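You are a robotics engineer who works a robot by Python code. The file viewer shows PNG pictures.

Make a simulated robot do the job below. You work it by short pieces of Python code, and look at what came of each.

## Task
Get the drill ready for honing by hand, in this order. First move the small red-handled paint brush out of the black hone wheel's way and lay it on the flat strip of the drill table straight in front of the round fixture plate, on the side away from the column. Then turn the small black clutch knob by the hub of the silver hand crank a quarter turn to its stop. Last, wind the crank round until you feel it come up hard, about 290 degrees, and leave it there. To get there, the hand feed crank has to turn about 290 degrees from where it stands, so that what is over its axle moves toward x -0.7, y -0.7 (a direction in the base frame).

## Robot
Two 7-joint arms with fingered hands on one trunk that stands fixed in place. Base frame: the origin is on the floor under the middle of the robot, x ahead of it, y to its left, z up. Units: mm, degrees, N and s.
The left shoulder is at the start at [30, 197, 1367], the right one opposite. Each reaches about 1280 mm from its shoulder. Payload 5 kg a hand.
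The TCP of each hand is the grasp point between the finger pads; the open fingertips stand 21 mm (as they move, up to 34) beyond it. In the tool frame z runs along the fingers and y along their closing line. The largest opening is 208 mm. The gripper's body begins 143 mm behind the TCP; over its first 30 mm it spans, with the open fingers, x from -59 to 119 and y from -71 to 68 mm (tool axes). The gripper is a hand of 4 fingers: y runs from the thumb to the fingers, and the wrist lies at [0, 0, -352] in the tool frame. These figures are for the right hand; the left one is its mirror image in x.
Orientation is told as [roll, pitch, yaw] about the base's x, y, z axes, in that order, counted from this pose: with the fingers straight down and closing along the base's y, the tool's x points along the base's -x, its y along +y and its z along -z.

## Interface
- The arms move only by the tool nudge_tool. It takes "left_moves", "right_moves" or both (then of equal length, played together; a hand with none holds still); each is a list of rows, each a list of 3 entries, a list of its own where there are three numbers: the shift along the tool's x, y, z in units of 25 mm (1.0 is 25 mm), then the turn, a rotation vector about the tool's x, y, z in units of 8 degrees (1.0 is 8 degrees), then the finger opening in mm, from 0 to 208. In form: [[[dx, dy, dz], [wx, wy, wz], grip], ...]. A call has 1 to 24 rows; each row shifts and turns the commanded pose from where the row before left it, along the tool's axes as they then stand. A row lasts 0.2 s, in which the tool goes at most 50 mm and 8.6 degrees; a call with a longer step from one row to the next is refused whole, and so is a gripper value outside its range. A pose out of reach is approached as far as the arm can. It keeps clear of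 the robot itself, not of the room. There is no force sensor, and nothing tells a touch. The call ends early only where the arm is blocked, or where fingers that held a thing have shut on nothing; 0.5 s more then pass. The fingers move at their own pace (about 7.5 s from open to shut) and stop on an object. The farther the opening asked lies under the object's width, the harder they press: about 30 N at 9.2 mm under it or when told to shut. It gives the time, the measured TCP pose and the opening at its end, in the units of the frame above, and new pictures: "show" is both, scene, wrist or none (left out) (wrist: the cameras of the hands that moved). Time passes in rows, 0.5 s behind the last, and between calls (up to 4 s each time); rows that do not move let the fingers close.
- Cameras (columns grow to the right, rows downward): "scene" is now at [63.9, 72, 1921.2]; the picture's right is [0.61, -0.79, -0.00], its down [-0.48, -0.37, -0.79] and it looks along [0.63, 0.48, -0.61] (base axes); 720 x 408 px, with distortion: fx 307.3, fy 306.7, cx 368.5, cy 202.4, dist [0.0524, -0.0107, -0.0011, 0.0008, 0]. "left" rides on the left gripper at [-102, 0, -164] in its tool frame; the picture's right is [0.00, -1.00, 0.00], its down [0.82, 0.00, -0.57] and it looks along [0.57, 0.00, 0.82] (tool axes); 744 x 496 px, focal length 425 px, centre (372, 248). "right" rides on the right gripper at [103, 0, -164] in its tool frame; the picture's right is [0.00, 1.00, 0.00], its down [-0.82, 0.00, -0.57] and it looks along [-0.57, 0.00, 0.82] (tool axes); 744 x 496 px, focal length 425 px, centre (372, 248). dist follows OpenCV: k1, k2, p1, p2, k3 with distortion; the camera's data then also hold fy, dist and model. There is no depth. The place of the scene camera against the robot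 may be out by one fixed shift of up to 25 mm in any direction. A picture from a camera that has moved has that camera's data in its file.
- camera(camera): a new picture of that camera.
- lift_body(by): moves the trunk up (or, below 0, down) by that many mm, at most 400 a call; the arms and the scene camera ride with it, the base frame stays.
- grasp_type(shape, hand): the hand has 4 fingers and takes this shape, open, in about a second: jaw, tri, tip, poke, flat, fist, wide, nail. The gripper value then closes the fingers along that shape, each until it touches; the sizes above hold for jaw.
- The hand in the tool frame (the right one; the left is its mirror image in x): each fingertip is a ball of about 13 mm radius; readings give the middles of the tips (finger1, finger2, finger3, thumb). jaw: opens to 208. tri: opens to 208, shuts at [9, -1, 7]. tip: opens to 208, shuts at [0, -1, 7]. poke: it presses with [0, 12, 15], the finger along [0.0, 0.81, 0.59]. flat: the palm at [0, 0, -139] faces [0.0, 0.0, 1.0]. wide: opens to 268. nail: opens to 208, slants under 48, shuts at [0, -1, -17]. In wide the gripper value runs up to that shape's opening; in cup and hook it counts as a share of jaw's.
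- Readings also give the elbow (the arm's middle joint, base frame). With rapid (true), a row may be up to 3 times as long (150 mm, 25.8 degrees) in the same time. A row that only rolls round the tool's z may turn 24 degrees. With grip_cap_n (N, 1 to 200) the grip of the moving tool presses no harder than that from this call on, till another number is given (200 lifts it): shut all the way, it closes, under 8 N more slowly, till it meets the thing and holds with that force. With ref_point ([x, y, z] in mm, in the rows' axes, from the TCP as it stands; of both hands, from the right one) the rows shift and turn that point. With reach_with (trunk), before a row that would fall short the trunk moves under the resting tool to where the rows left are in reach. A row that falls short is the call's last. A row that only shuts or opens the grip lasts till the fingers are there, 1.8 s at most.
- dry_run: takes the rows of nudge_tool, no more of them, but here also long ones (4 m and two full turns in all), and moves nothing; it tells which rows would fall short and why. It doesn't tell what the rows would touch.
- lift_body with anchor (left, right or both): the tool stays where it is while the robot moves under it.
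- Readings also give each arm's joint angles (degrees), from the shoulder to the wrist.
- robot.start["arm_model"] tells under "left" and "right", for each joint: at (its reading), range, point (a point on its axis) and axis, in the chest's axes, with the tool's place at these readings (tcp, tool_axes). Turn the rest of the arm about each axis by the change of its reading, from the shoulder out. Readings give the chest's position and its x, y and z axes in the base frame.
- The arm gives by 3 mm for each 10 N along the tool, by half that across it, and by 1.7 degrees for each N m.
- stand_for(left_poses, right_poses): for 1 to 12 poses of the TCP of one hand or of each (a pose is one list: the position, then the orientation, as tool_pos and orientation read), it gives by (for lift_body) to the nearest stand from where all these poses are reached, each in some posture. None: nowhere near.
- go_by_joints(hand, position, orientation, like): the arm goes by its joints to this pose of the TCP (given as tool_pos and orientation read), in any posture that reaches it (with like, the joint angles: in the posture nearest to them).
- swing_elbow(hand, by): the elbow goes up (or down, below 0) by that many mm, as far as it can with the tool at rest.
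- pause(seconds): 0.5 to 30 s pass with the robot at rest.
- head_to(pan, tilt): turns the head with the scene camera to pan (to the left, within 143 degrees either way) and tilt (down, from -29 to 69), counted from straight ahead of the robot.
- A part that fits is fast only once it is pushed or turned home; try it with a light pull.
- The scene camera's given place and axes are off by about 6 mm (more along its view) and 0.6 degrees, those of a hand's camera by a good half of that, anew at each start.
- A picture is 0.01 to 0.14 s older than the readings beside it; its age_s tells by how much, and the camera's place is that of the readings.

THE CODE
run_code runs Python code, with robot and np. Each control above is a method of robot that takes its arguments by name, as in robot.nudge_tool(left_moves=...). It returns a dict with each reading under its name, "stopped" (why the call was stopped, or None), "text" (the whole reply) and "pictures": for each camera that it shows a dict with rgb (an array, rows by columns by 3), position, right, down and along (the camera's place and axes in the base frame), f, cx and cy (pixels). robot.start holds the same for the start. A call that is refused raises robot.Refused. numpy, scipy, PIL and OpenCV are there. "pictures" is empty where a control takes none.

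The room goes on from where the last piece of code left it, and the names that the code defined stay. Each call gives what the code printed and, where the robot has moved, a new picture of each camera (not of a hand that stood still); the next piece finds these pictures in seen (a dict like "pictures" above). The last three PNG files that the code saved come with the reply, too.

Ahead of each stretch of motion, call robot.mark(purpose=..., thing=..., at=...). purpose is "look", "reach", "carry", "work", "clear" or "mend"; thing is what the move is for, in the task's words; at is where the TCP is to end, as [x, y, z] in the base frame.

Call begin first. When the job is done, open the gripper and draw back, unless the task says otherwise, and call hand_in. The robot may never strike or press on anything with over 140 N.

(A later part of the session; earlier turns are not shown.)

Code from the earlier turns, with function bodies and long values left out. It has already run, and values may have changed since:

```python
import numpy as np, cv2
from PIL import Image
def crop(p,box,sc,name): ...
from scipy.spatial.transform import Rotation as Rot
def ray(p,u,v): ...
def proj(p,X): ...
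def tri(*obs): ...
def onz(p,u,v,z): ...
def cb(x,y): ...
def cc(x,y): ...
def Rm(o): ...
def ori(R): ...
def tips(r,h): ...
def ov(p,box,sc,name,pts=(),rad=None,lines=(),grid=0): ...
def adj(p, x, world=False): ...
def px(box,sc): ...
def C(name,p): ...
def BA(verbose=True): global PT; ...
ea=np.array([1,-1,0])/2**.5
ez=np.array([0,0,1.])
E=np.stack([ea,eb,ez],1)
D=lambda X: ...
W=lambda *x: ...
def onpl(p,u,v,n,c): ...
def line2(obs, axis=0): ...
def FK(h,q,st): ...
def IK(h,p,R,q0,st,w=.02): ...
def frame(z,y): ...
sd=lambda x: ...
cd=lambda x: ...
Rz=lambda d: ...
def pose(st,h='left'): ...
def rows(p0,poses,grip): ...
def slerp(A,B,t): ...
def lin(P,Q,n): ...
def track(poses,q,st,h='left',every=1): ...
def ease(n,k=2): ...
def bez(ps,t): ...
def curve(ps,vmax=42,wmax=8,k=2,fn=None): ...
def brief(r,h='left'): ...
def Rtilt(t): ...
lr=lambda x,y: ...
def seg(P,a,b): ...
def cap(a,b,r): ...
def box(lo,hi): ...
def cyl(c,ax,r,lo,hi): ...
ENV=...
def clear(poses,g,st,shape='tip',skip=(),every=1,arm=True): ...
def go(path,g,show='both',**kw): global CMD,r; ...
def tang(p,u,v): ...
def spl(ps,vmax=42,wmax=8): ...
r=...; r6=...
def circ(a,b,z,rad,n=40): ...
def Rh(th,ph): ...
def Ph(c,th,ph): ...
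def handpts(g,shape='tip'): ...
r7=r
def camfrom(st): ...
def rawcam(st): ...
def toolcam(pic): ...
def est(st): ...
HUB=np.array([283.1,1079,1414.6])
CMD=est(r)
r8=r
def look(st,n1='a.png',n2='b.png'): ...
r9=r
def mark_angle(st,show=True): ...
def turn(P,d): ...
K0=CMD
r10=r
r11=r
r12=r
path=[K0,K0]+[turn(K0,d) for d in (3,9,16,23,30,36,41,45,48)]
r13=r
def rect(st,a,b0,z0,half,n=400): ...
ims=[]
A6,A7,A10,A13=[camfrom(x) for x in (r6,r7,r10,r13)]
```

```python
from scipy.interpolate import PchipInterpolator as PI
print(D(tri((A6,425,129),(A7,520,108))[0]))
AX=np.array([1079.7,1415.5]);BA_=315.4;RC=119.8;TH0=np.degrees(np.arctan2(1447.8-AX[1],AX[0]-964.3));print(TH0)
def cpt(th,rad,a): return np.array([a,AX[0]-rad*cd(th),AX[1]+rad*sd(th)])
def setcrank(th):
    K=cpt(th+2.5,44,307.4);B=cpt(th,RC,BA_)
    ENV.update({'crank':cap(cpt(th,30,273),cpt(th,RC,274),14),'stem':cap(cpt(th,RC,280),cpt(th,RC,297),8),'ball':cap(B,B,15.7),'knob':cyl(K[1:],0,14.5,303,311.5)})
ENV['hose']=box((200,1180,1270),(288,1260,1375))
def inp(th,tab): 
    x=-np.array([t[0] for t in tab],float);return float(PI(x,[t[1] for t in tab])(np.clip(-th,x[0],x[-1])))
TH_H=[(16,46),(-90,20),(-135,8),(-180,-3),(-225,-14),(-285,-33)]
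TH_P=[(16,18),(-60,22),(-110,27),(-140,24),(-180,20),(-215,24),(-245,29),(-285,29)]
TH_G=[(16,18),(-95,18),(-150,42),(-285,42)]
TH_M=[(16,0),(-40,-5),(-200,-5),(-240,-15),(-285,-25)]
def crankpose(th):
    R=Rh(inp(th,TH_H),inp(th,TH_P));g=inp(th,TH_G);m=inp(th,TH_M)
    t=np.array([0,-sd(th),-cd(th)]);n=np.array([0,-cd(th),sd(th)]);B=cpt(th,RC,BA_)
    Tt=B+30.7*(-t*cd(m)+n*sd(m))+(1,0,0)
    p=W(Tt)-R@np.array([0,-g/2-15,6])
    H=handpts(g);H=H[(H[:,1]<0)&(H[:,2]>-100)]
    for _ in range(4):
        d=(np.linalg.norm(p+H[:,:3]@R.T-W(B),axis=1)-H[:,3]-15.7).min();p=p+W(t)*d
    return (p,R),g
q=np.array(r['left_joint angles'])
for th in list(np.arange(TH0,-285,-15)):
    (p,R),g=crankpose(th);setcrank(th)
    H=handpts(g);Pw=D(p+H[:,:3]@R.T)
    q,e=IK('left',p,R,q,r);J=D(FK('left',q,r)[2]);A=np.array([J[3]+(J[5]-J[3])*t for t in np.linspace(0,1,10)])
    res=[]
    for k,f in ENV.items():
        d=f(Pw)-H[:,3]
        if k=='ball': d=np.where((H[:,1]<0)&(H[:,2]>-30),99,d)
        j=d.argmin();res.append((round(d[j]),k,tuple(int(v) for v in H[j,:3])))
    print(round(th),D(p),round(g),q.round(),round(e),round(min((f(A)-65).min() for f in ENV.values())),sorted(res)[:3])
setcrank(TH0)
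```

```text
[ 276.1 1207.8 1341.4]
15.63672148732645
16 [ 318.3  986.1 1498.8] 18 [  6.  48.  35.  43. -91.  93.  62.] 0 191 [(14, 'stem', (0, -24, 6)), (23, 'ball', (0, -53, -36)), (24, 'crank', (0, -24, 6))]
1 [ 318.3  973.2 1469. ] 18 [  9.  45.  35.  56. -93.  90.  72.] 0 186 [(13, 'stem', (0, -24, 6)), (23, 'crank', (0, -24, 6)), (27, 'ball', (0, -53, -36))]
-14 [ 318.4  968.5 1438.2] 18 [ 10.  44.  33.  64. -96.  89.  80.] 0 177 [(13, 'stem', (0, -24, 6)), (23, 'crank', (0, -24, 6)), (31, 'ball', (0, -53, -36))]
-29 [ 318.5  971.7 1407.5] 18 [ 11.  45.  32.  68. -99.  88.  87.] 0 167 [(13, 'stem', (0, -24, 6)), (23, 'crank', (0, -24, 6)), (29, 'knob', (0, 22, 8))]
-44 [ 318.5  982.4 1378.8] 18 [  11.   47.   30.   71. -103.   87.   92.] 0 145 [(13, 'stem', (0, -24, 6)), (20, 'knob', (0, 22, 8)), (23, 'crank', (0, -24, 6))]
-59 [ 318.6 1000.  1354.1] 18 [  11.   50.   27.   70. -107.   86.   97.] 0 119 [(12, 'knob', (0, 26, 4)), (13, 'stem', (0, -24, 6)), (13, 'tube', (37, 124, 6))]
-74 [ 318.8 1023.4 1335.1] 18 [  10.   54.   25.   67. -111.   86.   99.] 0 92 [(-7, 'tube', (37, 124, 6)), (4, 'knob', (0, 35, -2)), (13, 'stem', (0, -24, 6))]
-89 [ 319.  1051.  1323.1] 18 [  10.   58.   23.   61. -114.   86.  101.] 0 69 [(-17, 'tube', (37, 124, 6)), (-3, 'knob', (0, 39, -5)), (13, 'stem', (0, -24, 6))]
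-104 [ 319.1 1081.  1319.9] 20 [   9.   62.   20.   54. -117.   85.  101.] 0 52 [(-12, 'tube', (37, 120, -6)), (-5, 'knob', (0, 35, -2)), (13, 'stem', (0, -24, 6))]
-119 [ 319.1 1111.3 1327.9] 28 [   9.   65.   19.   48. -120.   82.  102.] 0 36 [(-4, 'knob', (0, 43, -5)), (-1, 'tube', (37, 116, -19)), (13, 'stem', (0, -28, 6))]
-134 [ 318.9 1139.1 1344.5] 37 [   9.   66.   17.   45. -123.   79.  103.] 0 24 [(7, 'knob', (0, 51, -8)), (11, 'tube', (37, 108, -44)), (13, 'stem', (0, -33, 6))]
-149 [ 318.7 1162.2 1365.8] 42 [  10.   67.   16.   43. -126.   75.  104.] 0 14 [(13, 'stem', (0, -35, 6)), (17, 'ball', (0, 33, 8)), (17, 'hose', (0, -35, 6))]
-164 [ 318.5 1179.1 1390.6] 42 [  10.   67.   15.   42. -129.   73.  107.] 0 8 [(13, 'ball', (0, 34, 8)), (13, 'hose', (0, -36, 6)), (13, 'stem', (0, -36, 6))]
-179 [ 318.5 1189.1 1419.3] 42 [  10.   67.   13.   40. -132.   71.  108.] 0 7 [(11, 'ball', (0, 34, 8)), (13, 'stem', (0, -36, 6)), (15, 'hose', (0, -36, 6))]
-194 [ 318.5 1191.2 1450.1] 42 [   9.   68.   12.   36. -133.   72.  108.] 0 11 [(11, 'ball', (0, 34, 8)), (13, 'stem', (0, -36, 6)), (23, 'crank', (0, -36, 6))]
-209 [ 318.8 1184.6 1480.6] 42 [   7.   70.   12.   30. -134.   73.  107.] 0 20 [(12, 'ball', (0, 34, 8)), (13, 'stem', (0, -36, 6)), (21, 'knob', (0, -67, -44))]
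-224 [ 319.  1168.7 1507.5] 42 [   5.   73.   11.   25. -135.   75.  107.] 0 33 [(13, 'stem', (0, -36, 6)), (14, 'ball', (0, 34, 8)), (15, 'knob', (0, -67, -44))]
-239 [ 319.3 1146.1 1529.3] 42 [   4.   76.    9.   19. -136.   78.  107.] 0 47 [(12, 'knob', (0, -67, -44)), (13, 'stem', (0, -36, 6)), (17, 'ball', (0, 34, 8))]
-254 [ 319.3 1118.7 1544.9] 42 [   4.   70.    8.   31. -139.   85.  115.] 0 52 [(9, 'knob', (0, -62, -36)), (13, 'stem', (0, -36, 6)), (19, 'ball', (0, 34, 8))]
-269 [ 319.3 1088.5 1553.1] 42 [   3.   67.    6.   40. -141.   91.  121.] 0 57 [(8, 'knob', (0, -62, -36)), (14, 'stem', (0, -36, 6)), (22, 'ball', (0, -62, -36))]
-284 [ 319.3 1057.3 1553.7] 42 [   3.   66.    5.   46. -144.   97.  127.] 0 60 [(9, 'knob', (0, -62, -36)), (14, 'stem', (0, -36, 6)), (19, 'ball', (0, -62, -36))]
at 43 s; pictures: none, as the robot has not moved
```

```python
ENV.update({'midcyl':cap((212,822,1364),(212,1180,1255),32),'midtip':cap((212,752,1384),(212,822,1364),16),'gauge':cap((185,860,1475),(212,860,1475),22)})
TH_H=[(16,44),(-90,24),(-135,15),(-180,6),(-225,-8),(-285,-30)]
TH_P=[(16,18),(-60,20),(-110,21),(-140,20),(-180,18),(-215,21),(-245,26),(-285,28)]
TH_G=[(16,42),(-285,42)]
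TH_R=[(16,10),(-60,28),(-120,28),(-170,10),(-215,-5),(-285,-8)]
def crankpose(th):
    R=Rh(inp(th,TH_H),inp(th,TH_P))@Rz(inp(th,TH_R));g=inp(th,TH_G);m=inp(th,TH_M)
    t=np.array([0,-sd(th),-cd(th)]);n=np.array([0,-cd(th),sd(th)]);B=cpt(th,RC,BA_)
    Tt=B+30.7*(-t*cd(m)+n*sd(m))+(.5,0,0)
    p=W(Tt)-R@np.array([0,-g/2-15,6])
    H=handpts(g);H=H[(H[:,1]<0)&(H[:,2]>-100)]
    for _ in range(4):
        d=(np.linalg.norm(p+H[:,:3]@R.T-W(B),axis=1)-H[:,3]-15.7).min();p=p+W(t)*d
    return (p,R),g
def evalc(ths,lift=0,st=None):
    st=dict(st or r);st['chest position']=np.array(st['chest position'])+ez*lift
    q=np.array(st['left_joint angles'])
    for th in ths:
        (p,R),g=crankpose(th);setcrank(th)
        H=handpts(g);Pw=D(p+H[:,:3]@R.T)
        q,e=IK('left',p,R,q,st);J=D(FK('left',q,st)[2]);A=np.array([J[i]+(J[i+1]-J[i])*t for i in (3,4) for t in np.linspace(0,1,15)])
        res=[]
        for k,f in ENV.items():
            d=f(Pw)-H[:,3]
            if k=='ball': d=np.where((H[:,1]<0)&(H[:,2]>-30),99,d)
            j=d.argmin();res.append((round(d[j]),k,tuple(int(v) for v in H[j,:3])))
        print(round(th),D(p),q.round(),round(e),J[3].round(),min((round((f(A)-60).min()),k) for k,f in ENV.items()),sorted(res)[:2])
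    setcrank(TH0)
evalc(np.arange(TH0,-285,-15));print();evalc(np.arange(TH0,-285,-30),130)
```

```text
16 [ 323.8  994.6 1505.9] [  5.  49.  34.  42. -93.  92.  52.] 0 [  78.  508. 1634.] (211, 'rfing') [(13, 'stem', (0, -38, 1)), (22, 'ball', (0, -62, -36))]
1 [ 326.9  982.1 1475.3] [  8.  46.  34.  53. -94.  90.  56.] 0 [  56.  512. 1644.] (202, 'rfing') [(13, 'stem', (0, -36, 6)), (23, 'crank', (0, -36, 6))]
-14 [ 329.7  977.6 1443.4] [  9.  46.  33.  60. -96.  88.  58.] 0 [  48.  516. 1643.] (192, 'rfing') [(13, 'stem', (0, -36, 6)), (23, 'crank', (0, -36, 6))]
-29 [ 331.9  981.  1411.8] [ 10.  47.  31.  65. -99.  87.  60.] 0 [  48.  521. 1636.] (175, 'upcyl') [(13, 'stem', (0, -36, 6)), (23, 'crank', (0, -36, 6))]
-44 [ 333.3  991.8 1382.5] [  10.   48.   29.   67. -102.   85.   62.] 0 [  53.  528. 1624.] (151, 'upcyl') [(13, 'stem', (0, -36, 6)), (23, 'crank', (0, -36, 6))]
-59 [ 333.8 1009.7 1357.8] [  10.   50.   28.   67. -105.   84.   65.] 0 [  61.  536. 1607.] (128, 'upcyl') [(13, 'stem', (0, -36, 6)), (22, 'knob', (0, 34, 8))]
-74 [ 333.8 1033.4 1339.1] [  11.   53.   26.   65. -108.   82.   67.] 0 [  71.  543. 1587.] (105, 'upcyl') [(13, 'stem', (0, -36, 6)), (22, 'knob', (0, 34, 8))]
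-89 [ 333.8 1061.2 1327.6] [  11.   56.   24.   61. -111.   81.   68.] 0 [  82.  549. 1565.] (85, 'upcyl') [(13, 'stem', (0, -36, 6)), (23, 'crank', (0, -36, 6))]
-104 [ 333.8 1091.  1323.9] [  10.   59.   23.   56. -114.   79.   69.] 0 [  94.  554. 1543.] (67, 'upcyl') [(13, 'stem', (0, -36, 6)), (23, 'crank', (0, -36, 6))]
-119 [ 333.8 1120.8 1328.5] [  10.   62.   21.   50. -117.   76.   68.] 0 [ 105.  556. 1522.] (54, 'upcyl') [(13, 'stem', (0, -36, 6)), (23, 'ball', (0, 34, 8))]
-134 [ 332.5 1147.9 1341.8] [  10.   64.   20.   46. -119.   73.   70.] 0 [ 112.  558. 1507.] (42, 'upcyl') [(13, 'stem', (0, -36, 6)), (19, 'ball', (0, 34, 8))]
-149 [ 329.  1170.4 1363.1] [  11.   65.   20.   42. -121.   71.   76.] 0 [ 113.  560. 1498.] (33, 'upcyl') [(13, 'stem', (0, -36, 6)), (15, 'ball', (0, 34, 8))]
-164 [ 325.  1186.8 1389.7] [  11.   65.   20.   40. -124.   69.   84.] 0 [ 110.  562. 1499.] (26, 'upcyl') [(12, 'ball', (0, 34, 8)), (13, 'hose', (0, -36, 6))]
-179 [ 321.6 1195.9 1419.7] [  11.   64.   20.   40. -126.   68.   91.] 0 [ 108.  562. 1503.] (24, 'upcyl') [(11, 'ball', (0, 34, 8)), (13, 'stem', (0, -36, 6))]
-194 [ 318.  1196.4 1451.1] [  11.   64.   19.   39. -129.   69.   99.] 0 [ 110.  560. 1505.] (28, 'upcyl') [(12, 'ball', (0, 34, 8)), (13, 'stem', (0, -36, 6))]
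-209 [ 315.5 1188.  1481.6] [  10.   64.   18.   39. -133.   71.  106.] 0 [ 115.  556. 1507.] (37, 'upcyl') [(13, 'stem', (0, -36, 6)), (14, 'ball', (0, 34, 8))]
-224 [ 314.9 1170.9 1508.4] [   8.   64.   16.   39. -136.   75.  111.] 0 [ 123.  551. 1508.] (48, 'upcyl') [(11, 'knob', (0, -67, -44)), (13, 'stem', (0, -36, 6))]
-239 [ 314.7 1147.2 1529.9] [   7.   65.   15.   38. -138.   80.  115.] 0 [ 135.  545. 1506.] (61, 'upcyl') [(11, 'knob', (0, -62, -36)), (13, 'stem', (0, -36, 6))]
-254 [ 314.5 1119.3 1545.2] [   6.   64.   13.   43. -141.   86.  121.] 0 [ 135.  541. 1515.] (70, 'upcyl') [(10, 'knob', (0, -62, -36)), (13, 'stem', (0, -36, 6))]
-269 [ 314.3 1088.7 1553.2] [   5.   63.   12.   47. -143.   92.  127.] 0 [ 134.  539. 1522.] (77, 'upcyl') [(11, 'knob', (0, -62, -36)), (14, 'stem', (0, -36, 6))]
-284 [ 314.3 1057.3 1553.5] [   5.   63.   10.   52. -146.   98.  133.] 0 [ 135.  537. 1524.] (79, 'midtip') [(12, 'knob', (0, -62, -36)), (14, 'stem', (0, -36, 6))]

16 [ 323.8  994.6 1505.9] [ 12.  49.  33.  59. -93.  86.  66.] 0 [  46.  535. 1747.] (241, 'rfing') [(13, 'stem', (0, -38, 1)), (22, 'ball', (0, -62, -36))]
-14 [ 329.7  977.6 1443.4] [ 13.  50.  30.  70. -99.  84.  70.] 0 [  46.  541. 1739.] (205, 'rfing') [(13, 'stem', (0, -36, 6)), (23, 'crank', (0, -36, 6))]
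-44 [ 333.3  991.8 1382.5] [  12.   54.   26.   72. -105.   82.   73.] 0 [  65.  551. 1707.] (167, 'upcyl') [(13, 'stem', (0, -36, 6)), (23, 'crank', (0, -36, 6))]
-74 [ 333.8 1033.4 1339.1] [  12.   60.   23.   67. -112.   80.   77.] 0 [  88.  562. 1661.] (119, 'upcyl') [(13, 'stem', (0, -36, 6)), (22, 'knob', (0, 34, 8))]
-104 [ 333.8 1091.  1323.9] [  12.   67.   19.   57. -117.   77.   78.] 0 [ 111.  567. 1610.] (81, 'upcyl') [(13, 'stem', (0, -36, 6)), (23, 'crank', (0, -36, 6))]
-134 [ 332.5 1147.9 1341.8] [  12.   72.   17.   45. -122.   72.   79.] 0 [ 126.  568. 1572.] (55, 'upcyl') [(13, 'stem', (0, -36, 6)), (19, 'ball', (0, 34, 8))]
-164 [ 325.  1186.8 1389.7] [  13.   72.   17.   41. -127.   68.   93.] 0 [ 121.  571. 1567.] (41, 'upcyl') [(12, 'ball', (0, 34, 8)), (13, 'hose', (0, -36, 6))]
-194 [ 318.  1196.4 1451.1] [  13.   70.   16.   41. -132.   70.  109.] 0 [ 117.  571. 1578.] (47, 'upcyl') [(12, 'ball', (0, 34, 8)), (13, 'stem', (0, -36, 6))]
-224 [ 314.9 1170.9 1508.4] [  11.   71.   14.   41. -137.   78.  121.] 0 [ 131.  563. 1581.] (65, 'upcyl') [(11, 'knob', (0, -67, -44)), (13, 'stem', (0, -36, 6))]
-254 [ 314.5 1119.3 1545.2] [   8.   71.   11.   44. -141.   89.  130.] 0 [ 146.  553. 1582.] (84, 'upcyl') [(10, 'knob', (0, -62, -36)), (13, 'stem', (0, -36, 6))]
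-284 [ 314.3 1057.3 1553.5] [   7.   72.    8.   50. -146.  101.  140.] 0 [ 153.  548. 1581.] (91, 'upcyl') [(12, 'knob', (0, -62, -36)), (14, 'stem', (0, -36, 6))]
at 43 s; pictures: none, as the robot has not moved
```

```python
TH_P=[(16,18),(-60,20),(-110,21),(-140,21),(-180,20),(-215,22),(-245,26),(-285,28)]
C0,_=crankpose(TH0)
C0u=(C0[0]+W(0,sd(TH0),cd(TH0))*10,C0[1])
p0=CMD
wp=[p0,(p0[0]+W(28,-2,2),p0[1]),(W(362,1017,1463),slerp(p0[1],C0[1],.3)),(W(355,1002,1508),slerp(p0[1],C0[1],.75)),C0u]
path=spl(wp,22,6);print(len(path))
clear(path,42,r)
print(robot.dry_run(left_moves=rows(CMD,[C0u]+[crankpose(t)[0] for t in np.arange(TH0,-290,-15)],42))['text'])
```

```text
9
0 [ 316.8 1031.1 1432.5] q [   6.   54.   27.   46. -101.   90.   75.] 0 [(6, 'knob', (0, 34, 8)), (17, 'ball', (0, -62, -36))]
1 [ 331.2 1030.3 1433.2] q [   4.   57.   27.   42. -102.   90.   74.] 0 [(12, 'knob', (0, 34, 8)), (23, 'ball', (0, -57, -28))]
2 [ 349.8 1025.4 1442.6] q [   2.   59.   27.   37. -101.   90.   70.] 0 [(25, 'ball', (0, -52, -20)), (26, 'knob', (0, -36, 6))]
3 [ 360.8 1018.2 1459.7] q [   0.   59.   28.   32. -100.   91.   64.] 0 [(21, 'ball', (0, -49, -15)), (36, 'knob', (0, -36, 6))]
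4 [ 364.9 1011.2 1479.8] q [ -1.  59.  29.  29. -99.  91.  58.] 0 [(18, 'ball', (0, -47, -11)), (44, 'stem', (0, -44, -7))]
5 [ 361.2 1004.8 1500. ] q [ -1.  57.  31.  28. -98.  92.  53.] 0 [(18, 'ball', (0, -41, -2)), (42, 'stem', (0, -41, -2))]
6 [ 345.2  999.9 1512.7] q [  1.  53.  32.  33. -95.  92.  50.] 0 [(14, 'ball', (0, -41, -2)), (33, 'stem', (0, -38, 1))]
7 [ 331.   998.1 1515. ] q [  3.  51.  33.  37. -94.  92.  50.] 0 [(10, 'ball', (0, -38, 1)), (25, 'stem', (0, -38, 1))]
8 [ 323.8  997.3 1515.5] q [  4.  49.  34.  39. -93.  92.  50.] 0 [(10, 'ball', (0, -38, 1)), (22, 'stem', (0, -38, 1))]
every row is in reach
left fingertips at the last pose, as now bent (base frame): [[936.0, 469.0, 1685.0], [962.0, 525.0, 1579.0], [883.0, 508.0, 1648.0], [986.0, 539.0, 1535.0]]
at 43 s; pictures: scene
```

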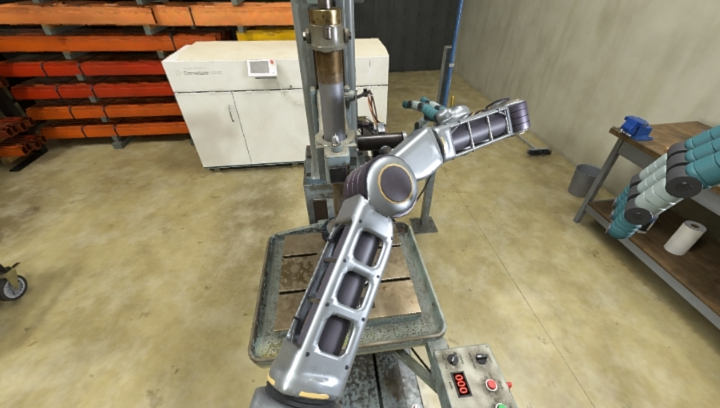

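```python
robot.mark(purpose='clear',thing='small black clutch knob',at=list(CMD[0]))
pathB=path
go([CMD],43,show='wrist',grip_cap_n=40);r14=r
Image.fromarray(np.hstack([mark_angle(x) for x in (r9,r13,r14)])).save('b.png')
```

```text
stopped None t 44.3 tcp(abz) [ 308.4 1033.  1434.4] z [-0.435  0.745 -0.506] y [0.005 0.564 0.826] grip 41.7
 tips [[-36.6, 164.0, -18.7], [-0.6, 33.5, 8.9], [37.1, 162.0, -16.9], [0.0, -37.2, 6.0]] q [6.7, 52.3, 27.8, 49.5, -101.0, 89.6, 76.3] elbow [  82.9  524.9 1604.7] chest [5.5, 0.3, 1364.1]
at 44 s; pictures: scene, left, b.png
```

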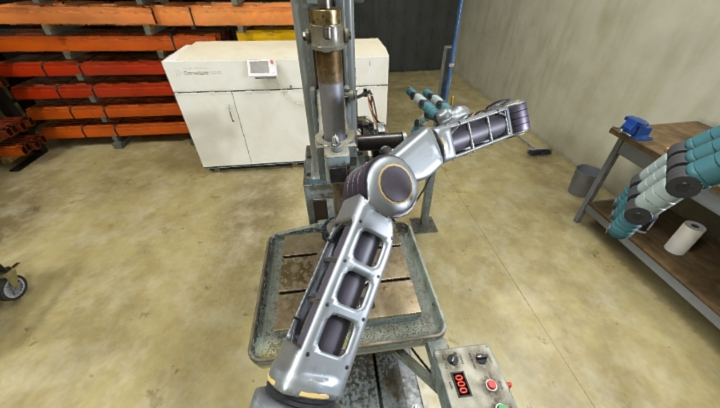

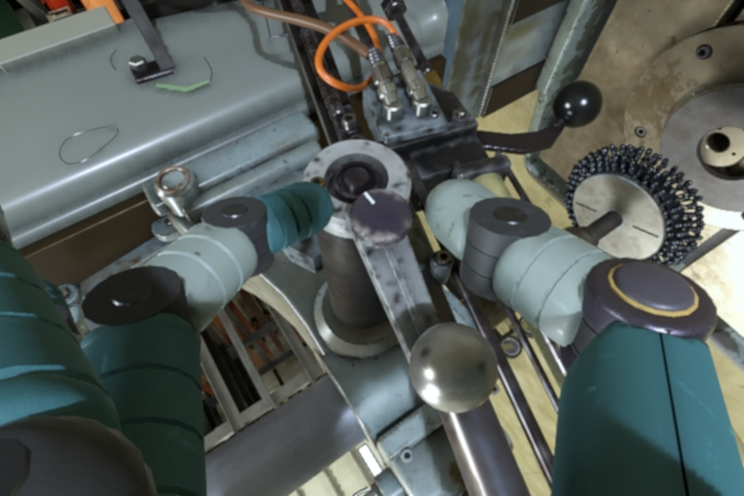

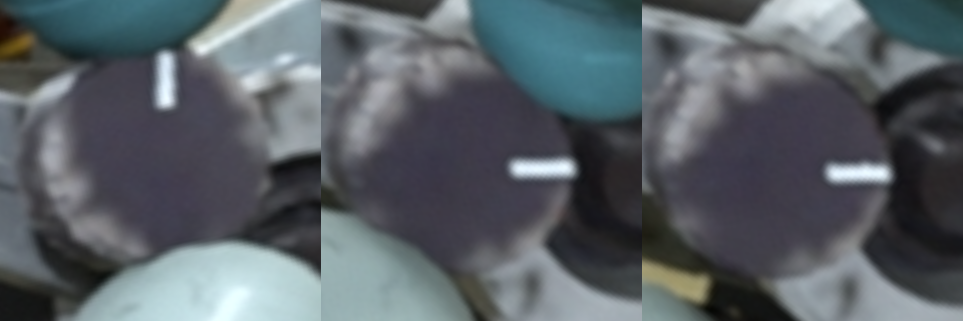

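```python
print(D(est(r)[0]),D(CMD[0]),np.degrees(Rot.from_matrix(CMD[1].T@est(r)[1]).as_rotvec()))
CMD=((CMD[0]+est(r)[0])/2,CMD[1])
robot.mark(purpose='reach',thing='silver hand crank',at=list(C0[0]))
ok=go(pathB,43,show='wrist');r15=r
def crankview(st,th,name='a.png'):
    A=camfrom(st);p,R=est(st);T_=p+np.array(st['left_fingertips'])@R.T
    t=D(T_[3]);print('thumb a,rad,ang',round(t[0],1),round(np.hypot(*(t[1:]-AX)),1),round(np.degrees(np.arctan2(t[2]-AX[1],AX[0]-t[1])),1),'tcp err',D(p-CMD[0]))
    ov(A,(200,40,680,400),2.5,name,[W(cpt(th,RC,BA_))],15.7,[circ(BA_,*AX,RC,90)],grid=20)
crankview(r,TH0)
```

```text
[ 309.  1033.  1433.9] [ 309.5 1031.3 1432.8] [ 0.1 -0.3  0.3]
stopped None t 46.7 tcp(abz) [ 325.6  997.2 1517.6] z [-0.306  0.685 -0.661] y [0.167 0.723 0.671] grip 42.6
 tips [[-36.4, 160.9, -17.1], [-0.6, 33.5, 8.9], [36.3, 163.8, -18.1], [0.0, -37.2, 6.0]] q [4.9, 48.7, 35.6, 40.2, -94.0, 92.7, 50.2] elbow [  78.3  505.7 1638.2] chest [5.4, 0.1, 1364.1]
thumb a,rad,ang 318.1 127.2 34.9 tcp err [2.4 0.8 1.6]
at 47 s; pictures: scene, left, a.png
```

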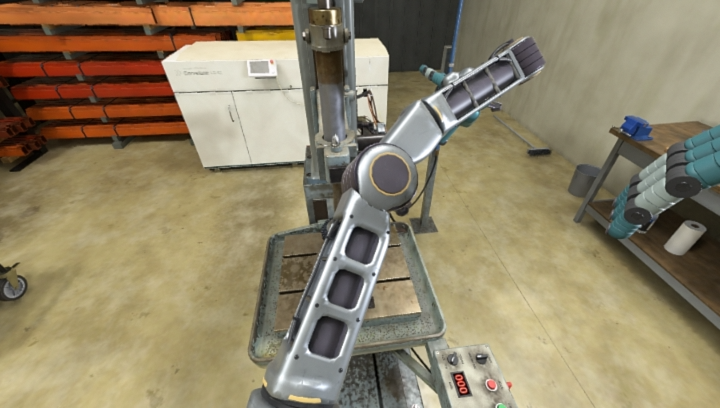

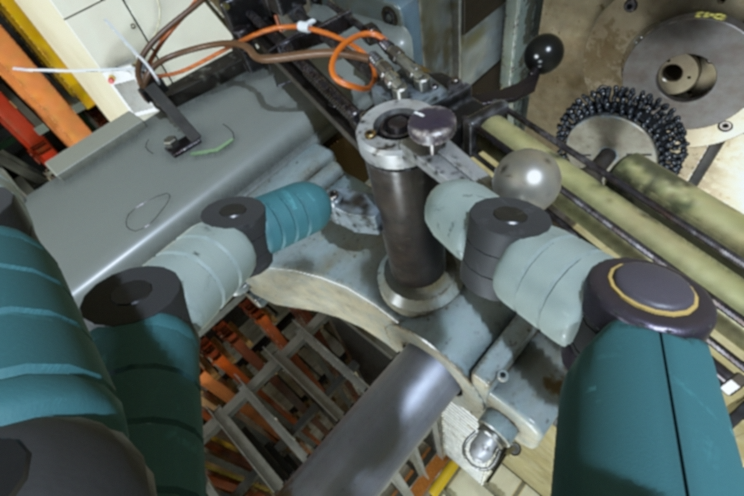

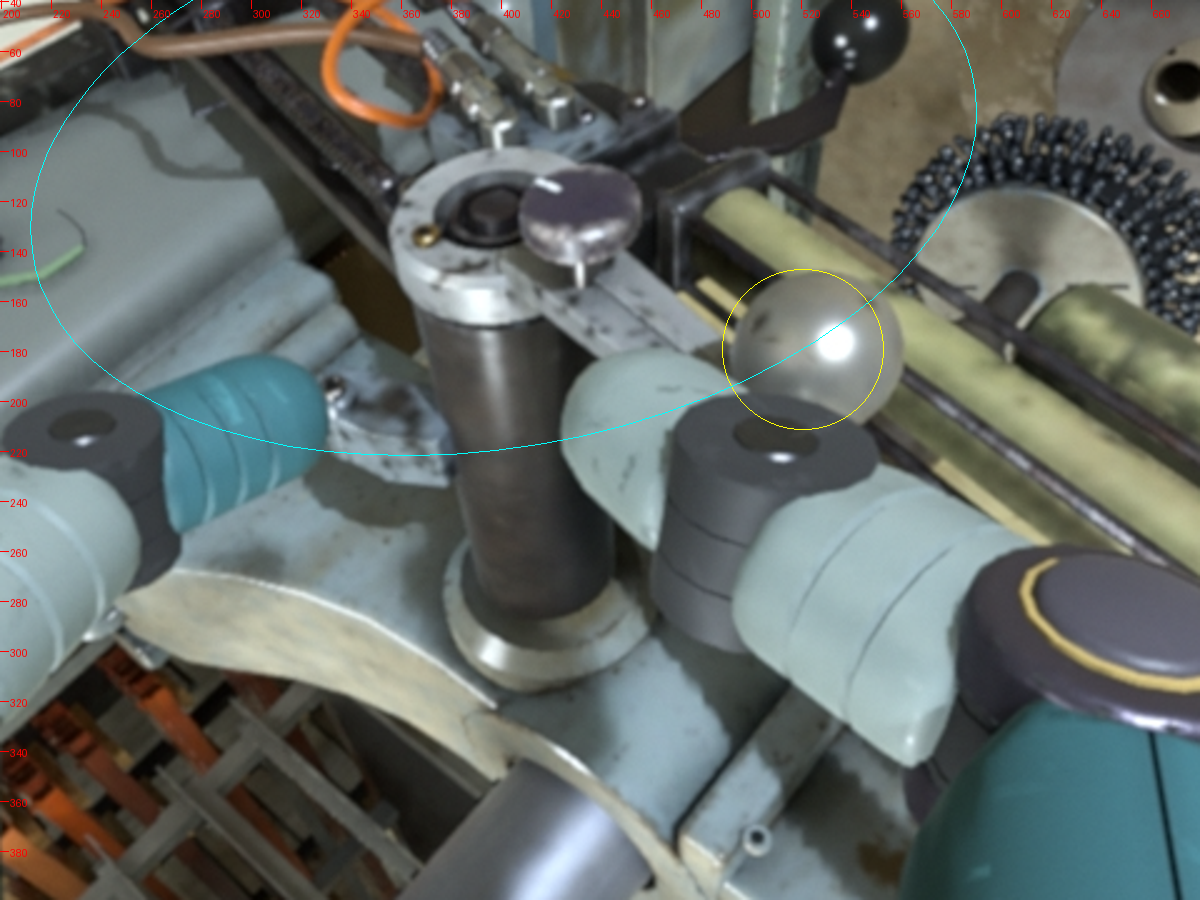

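```python
CMD=(CMD[0]+W(1.8,.6,1.2),CMD[1])
robot.mark(purpose='work',thing='silver hand crank',at=list(crankpose(TH0-290)[0][0]))
ds=[-1,3,9,16,24,32,40,45]
go([crankpose(TH0-d)[0] if d>=0 else (C0[0]+W(0,sd(TH0),cd(TH0))*3,C0[1]) for d in ds],43);r16=r
crankview(r,TH0-45)
```

```text
stopped None t 48.8 tcp(abz) [ 332.2  978.9 1415.3] z [-0.323  0.773 -0.546] y [0.393 0.635 0.665] grip 42.3
 tips [[-36.4, 160.9, -17.1], [-0.6, 33.5, 8.9], [36.3, 163.8, -18.1], [0.0, -37.2, 6.0]] q [10.2, 45.4, 32.4, 66.7, -99.2, 87.4, 60.9] elbow [  37.5  520.1 1641.9] chest [5.9, -0.5, 1365.6]
thumb a,rad,ang 315.5 122.9 -12.9 tcp err [ 0.2 -2.   4.3]
at 49 s; pictures: scene, left, a.png
```

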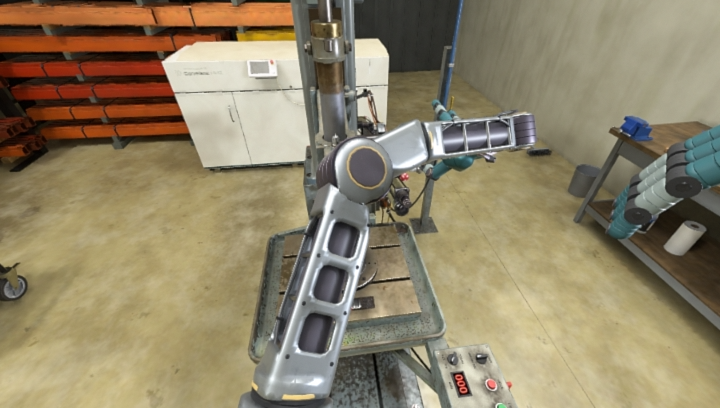

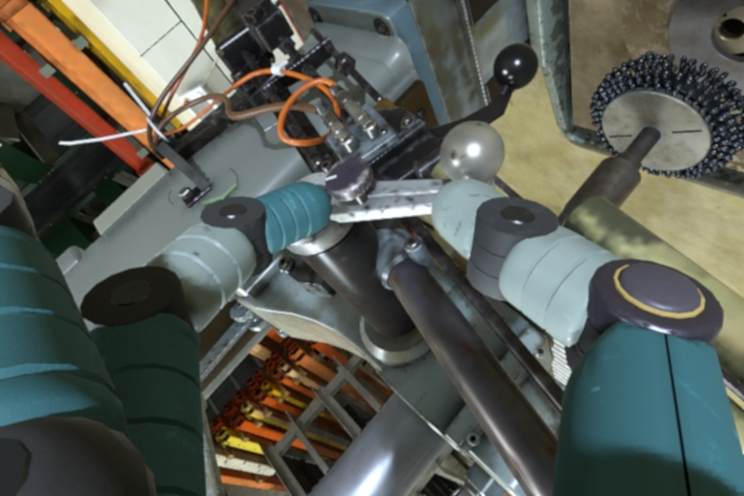

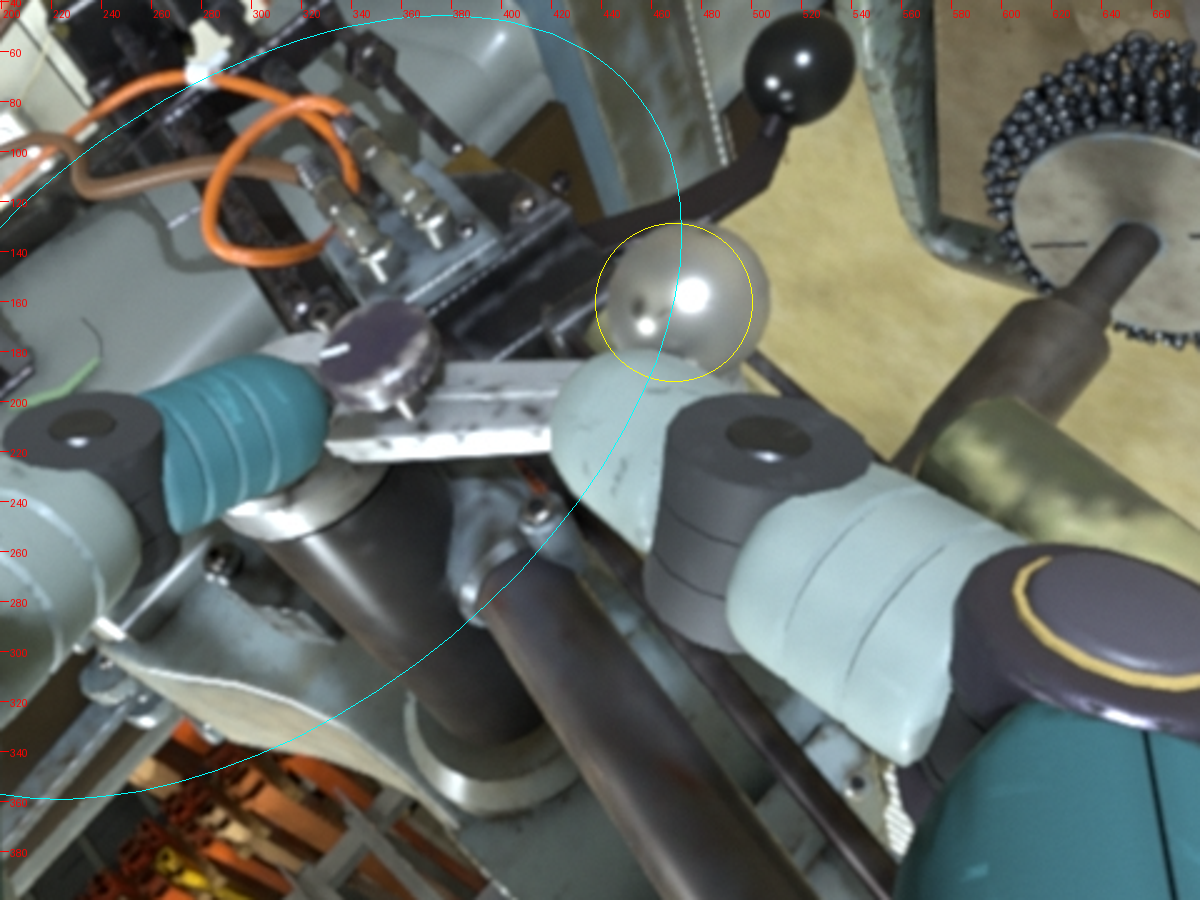

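```python
ds=45+100*ease(13,2)
go([crankpose(TH0-d)[0] for d in ds],43);r17=r
crankview(r,TH0-145)
evalc(TH0-np.arange(145,300,15))
```

```text
stopped None t 52.1 tcp(abz) [ 336.7 1134.7 1334.8] z [-0.354  0.894 -0.273] y [0.417 0.412 0.81 ] grip 42.4
 tips [[-36.4, 160.9, -17.1], [-0.6, 33.5, 8.9], [36.3, 163.8, -18.1], [0.0, -37.2, 6.0]] q [10.6, 62.8, 22.2, 48.5, -118.4, 76.0, 69.3] elbow [ 107.1  559.2 1516.4] chest [6.0, 0.4, 1366.0]
thumb a,rad,ang 319.5 121.3 -111.7 tcp err [ 3.9 -5.  -1.9]
-129 [ 333.2 1139.5 1336.3] [  11.   64.   22.   46. -119.   75.   69.] 0 [ 112.  559. 1508.] (45, 'upcyl') [(13, 'stem', (0, -36, 6)), (20, 'ball', (0, 34, 8))]
-144 [ 330.3 1163.9 1355.2] [  10.   66.   21.   40. -121.   73.   73.] 0 [ 121.  560. 1492.] (37, 'upcyl') [(13, 'stem', (0, -36, 6)), (16, 'ball', (0, 34, 8))]
-159 [ 326.4 1182.4 1380.4] [  10.   67.   21.   36. -123.   71.   79.] 0 [ 124.  560. 1485.] (31, 'upcyl') [(13, 'ball', (0, 34, 8)), (13, 'hose', (0, -36, 6))]
-174 [ 322.9 1194.  1409.4] [  10.   67.   21.   35. -125.   69.   86.] 0 [ 124.  560. 1485.] (29, 'upcyl') [(11, 'ball', (0, 34, 8)), (13, 'hose', (0, -36, 6))]
-189 [ 319.3 1197.3 1440.6] [  10.   67.   20.   34. -128.   69.   94.] 0 [ 124.  559. 1490.] (31, 'upcyl') [(12, 'ball', (0, 34, 8)), (13, 'stem', (0, -36, 6))]
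-204 [ 316.3 1191.9 1471.7] [  10.   66.   19.   35. -132.   71.  103.] 0 [ 124.  556. 1495.] (36, 'upcyl') [(13, 'ball', (0, 34, 8)), (13, 'stem', (0, -36, 6))]
-219 [ 315.1 1177.4 1500. ] [   9.   65.   17.   37. -135.   74.  109.] 0 [ 125.  553. 1503.] (45, 'upcyl') [(13, 'knob', (0, -67, -44)), (13, 'stem', (0, -36, 6))]
-234 [ 314.8 1155.7 1523.4] [   7.   65.   16.   38. -137.   79.  114.] 0 [ 133.  548. 1506.] (57, 'upcyl') [(11, 'knob', (0, -67, -44)), (13, 'stem', (0, -36, 6))]
-249 [ 314.5 1129.  1541. ] [   6.   64.   14.   41. -140.   84.  119.] 0 [ 134.  544. 1514.] (67, 'upcyl') [(10, 'knob', (0, -62, -36)), (13, 'stem', (0, -36, 6))]
-264 [ 314.4 1099.1 1551.4] [   6.   63.   13.   46. -143.   90.  125.] 0 [ 133.  541. 1522.] (74, 'upcyl') [(10, 'knob', (0, -62, -36)), (13, 'stem', (0, -36, 6))]
-279 [ 314.3 1067.7 1554.2] [   5.   63.   11.   51. -146.   96.  131.] 0 [ 134.  539. 1526.] (80, 'midtip') [(11, 'knob', (0, -62, -36)), (14, 'stem', (0, -36, 6))]
at 52 s; pictures: scene, left, a.png
```

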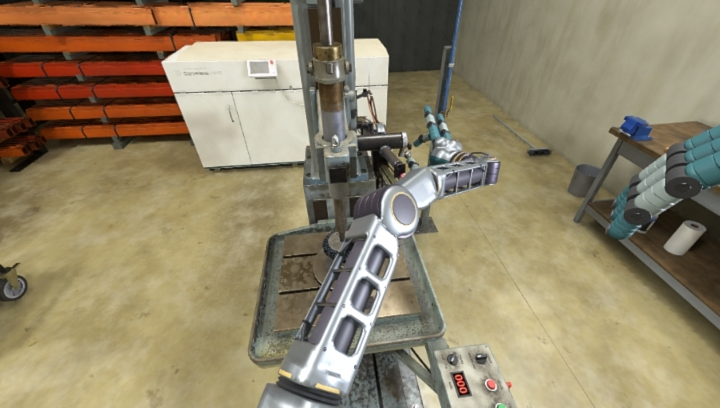

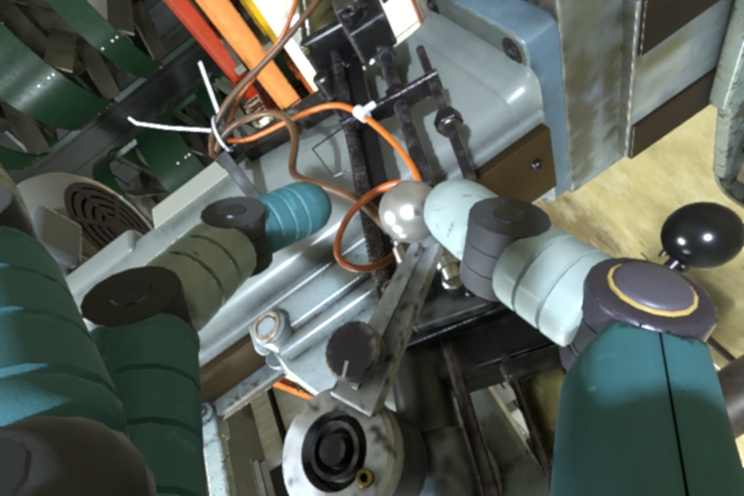

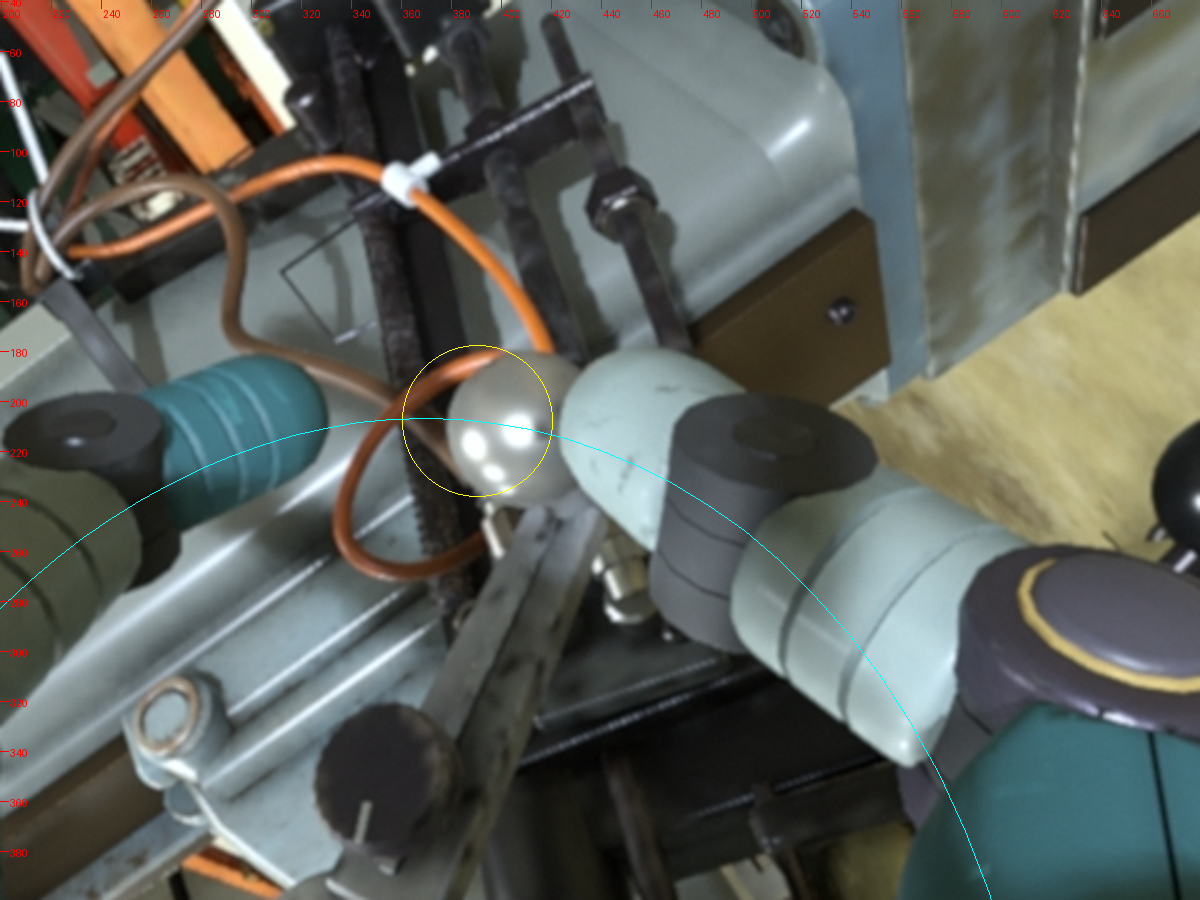

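```python
def ballang(st,u,v):
    A=camfrom(st);X=D(onpl(A,u,v,ea,BA_));ths=np.arange(TH0+10,TH0-330,-.1)
    e=np.linalg.norm(proj(A,np.array([W(cpt(t,RC,BA_)) for t in ths]))-(u,v),axis=1)
    print('plane: rad',np.hypot(*(X[1:]-AX)).round(1),'turned',((TH0-np.degrees(np.arctan2(X[2]-AX[1],AX[0]-X[1])))%360).round(1),'| circle: turned',(TH0-ths[e.argmin()]).round(1),'px',e.min().round(1))
ballang(r17,408.5,211)
def cp(d,da=-3):
    p,R=crankpose(TH0-d)[0];return (p+ea*da,R)
ds=145+85*ease(12,2)
go([cp(d,-min(3,i+1)) for i,d in enumerate(ds)],43);r18=r
crankview(r,TH0-230)
```

```text
plane: rad 119.6 turned 139.8 | circle: turned 139.8 px 0.3
stopped None t 55.0 tcp(abz) [ 314.  1188.2 1482.8] z [-0.365  0.929  0.069] y [-0.079 -0.105  0.991] grip 41.9
 tips [[-36.4, 160.9, -17.1], [-0.6, 33.5, 8.9], [36.3, 163.8, -18.1], [-0.3, -36.5, 6.1]] q [9.3, 63.6, 17.4, 39.7, -133.8, 73.6, 109.0] elbow [ 111.8  554.7 1511.7] chest [7.0, 1.4, 1366.3]
thumb a,rad,ang 315.5 122.5 165.0 tcp err [ 2.3  5.2 -8.2]
at 55 s; pictures: scene, left, a.png
```

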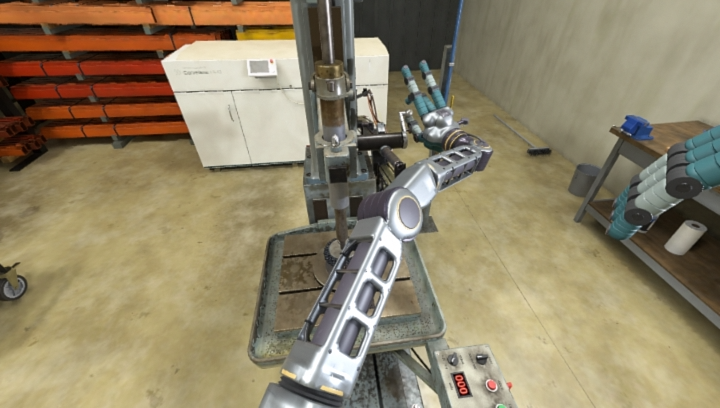

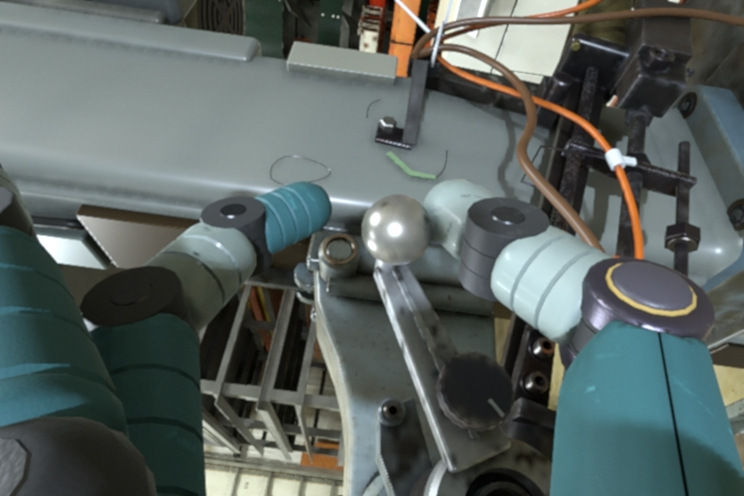

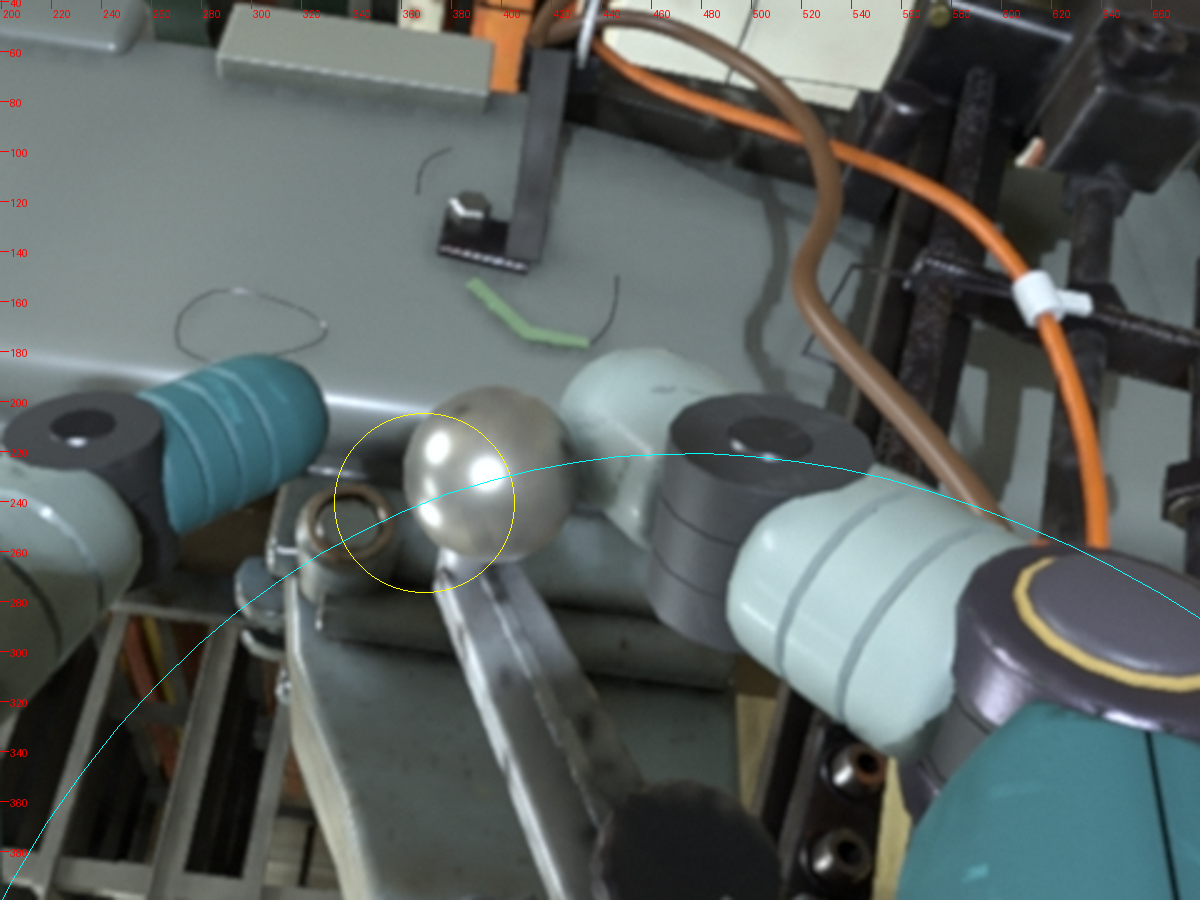

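```python
ballang(r18,395.5,228.5)
c1=robot.camera(camera='left')['pictures']['left'];c0=r18['pictures']['left']
print(D(c1['position']),D(c0['position']),np.degrees(Rot.from_matrix(CMD[1].T@est(r)[1]).as_rotvec()))
print(r['text'])
sc=robot.camera(camera='scene')['pictures']['scene']
ims=[x['rgb'][0:300,290:450] for x in (r6['pictures']['scene'],r16['pictures']['scene'],r17['pictures']['scene'],sc)]
Image.fromarray(np.hstack(ims)).resize((1920,900),Image.BICUBIC).save('a.png')
J=D(FK('left',r['left_joint angles'],r)[2]);print(J[3:6],seg(np.array([[212,808,1439.],[212,754,1384]]),J[4],J[5]))
```

```text
plane: rad 121.5 turned 223.5 | circle: turned 223.6 px 3.2
[ 469.4 1073.9 1483.1] [ 469.4 1073.9 1483.1] [ 0.1 -0.5  0.1]
clock: 55.0
left_tool_pos: [1062.2, 618.2, 1482.8]
left_orientation: [94.0, -6.4, -24.0]
left_grip_width: 41.9
left_shape: tip
left_fingertips: [[-36.4, 160.9, -17.1], [-0.6, 33.5, 8.9], [36.3, 163.8, -18.1], [-0.3, -36.5, 6.1]]
left_joint angles: [9.3, 63.6, 17.4, 39.7, -133.8, 73.6, 109.0]
left_elbow: [471.3, 313.2, 1511.7]
right_tool_pos: [549.0, -144.8, 1648.4]
right_orientation: [-0.1, 0.3, -0.1]
right_grip_width: 207.6
right_shape: jaw
right_fingertips: [[37.0, 116.3, 9.0], [0.1, 116.1, 9.3], [-37.2, 116.8, 9.4], [-0.1, -119.0, 6.3]]
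right_joint angles: [-21.6, 12.9, 8.2, 66.5, -20.5, 109.7, -65.7]
right_elbow: [164.1, -298.7, 1816.7]
left joints allow a turn about the tool's z of: [280.0, -70.0]
trunk travel left (down, up): [-220.0, 270.0]
chest position: [7.0, 1.4, 1366.3]
chest axes: [[1.0, 0.0, -0.0061], [0.0, 1.0, -0.0011], [0.0061, 0.0011, 1.0]]
head pan, tilt: [37.7, 37.5]
[[ 116.5  556.9 1511.7]
 [ 213.2  668.4 1520. ]
 [ 442.3  854.6 1465. ]] [126.3 141. ]
at 55 s; pictures: a.png
```

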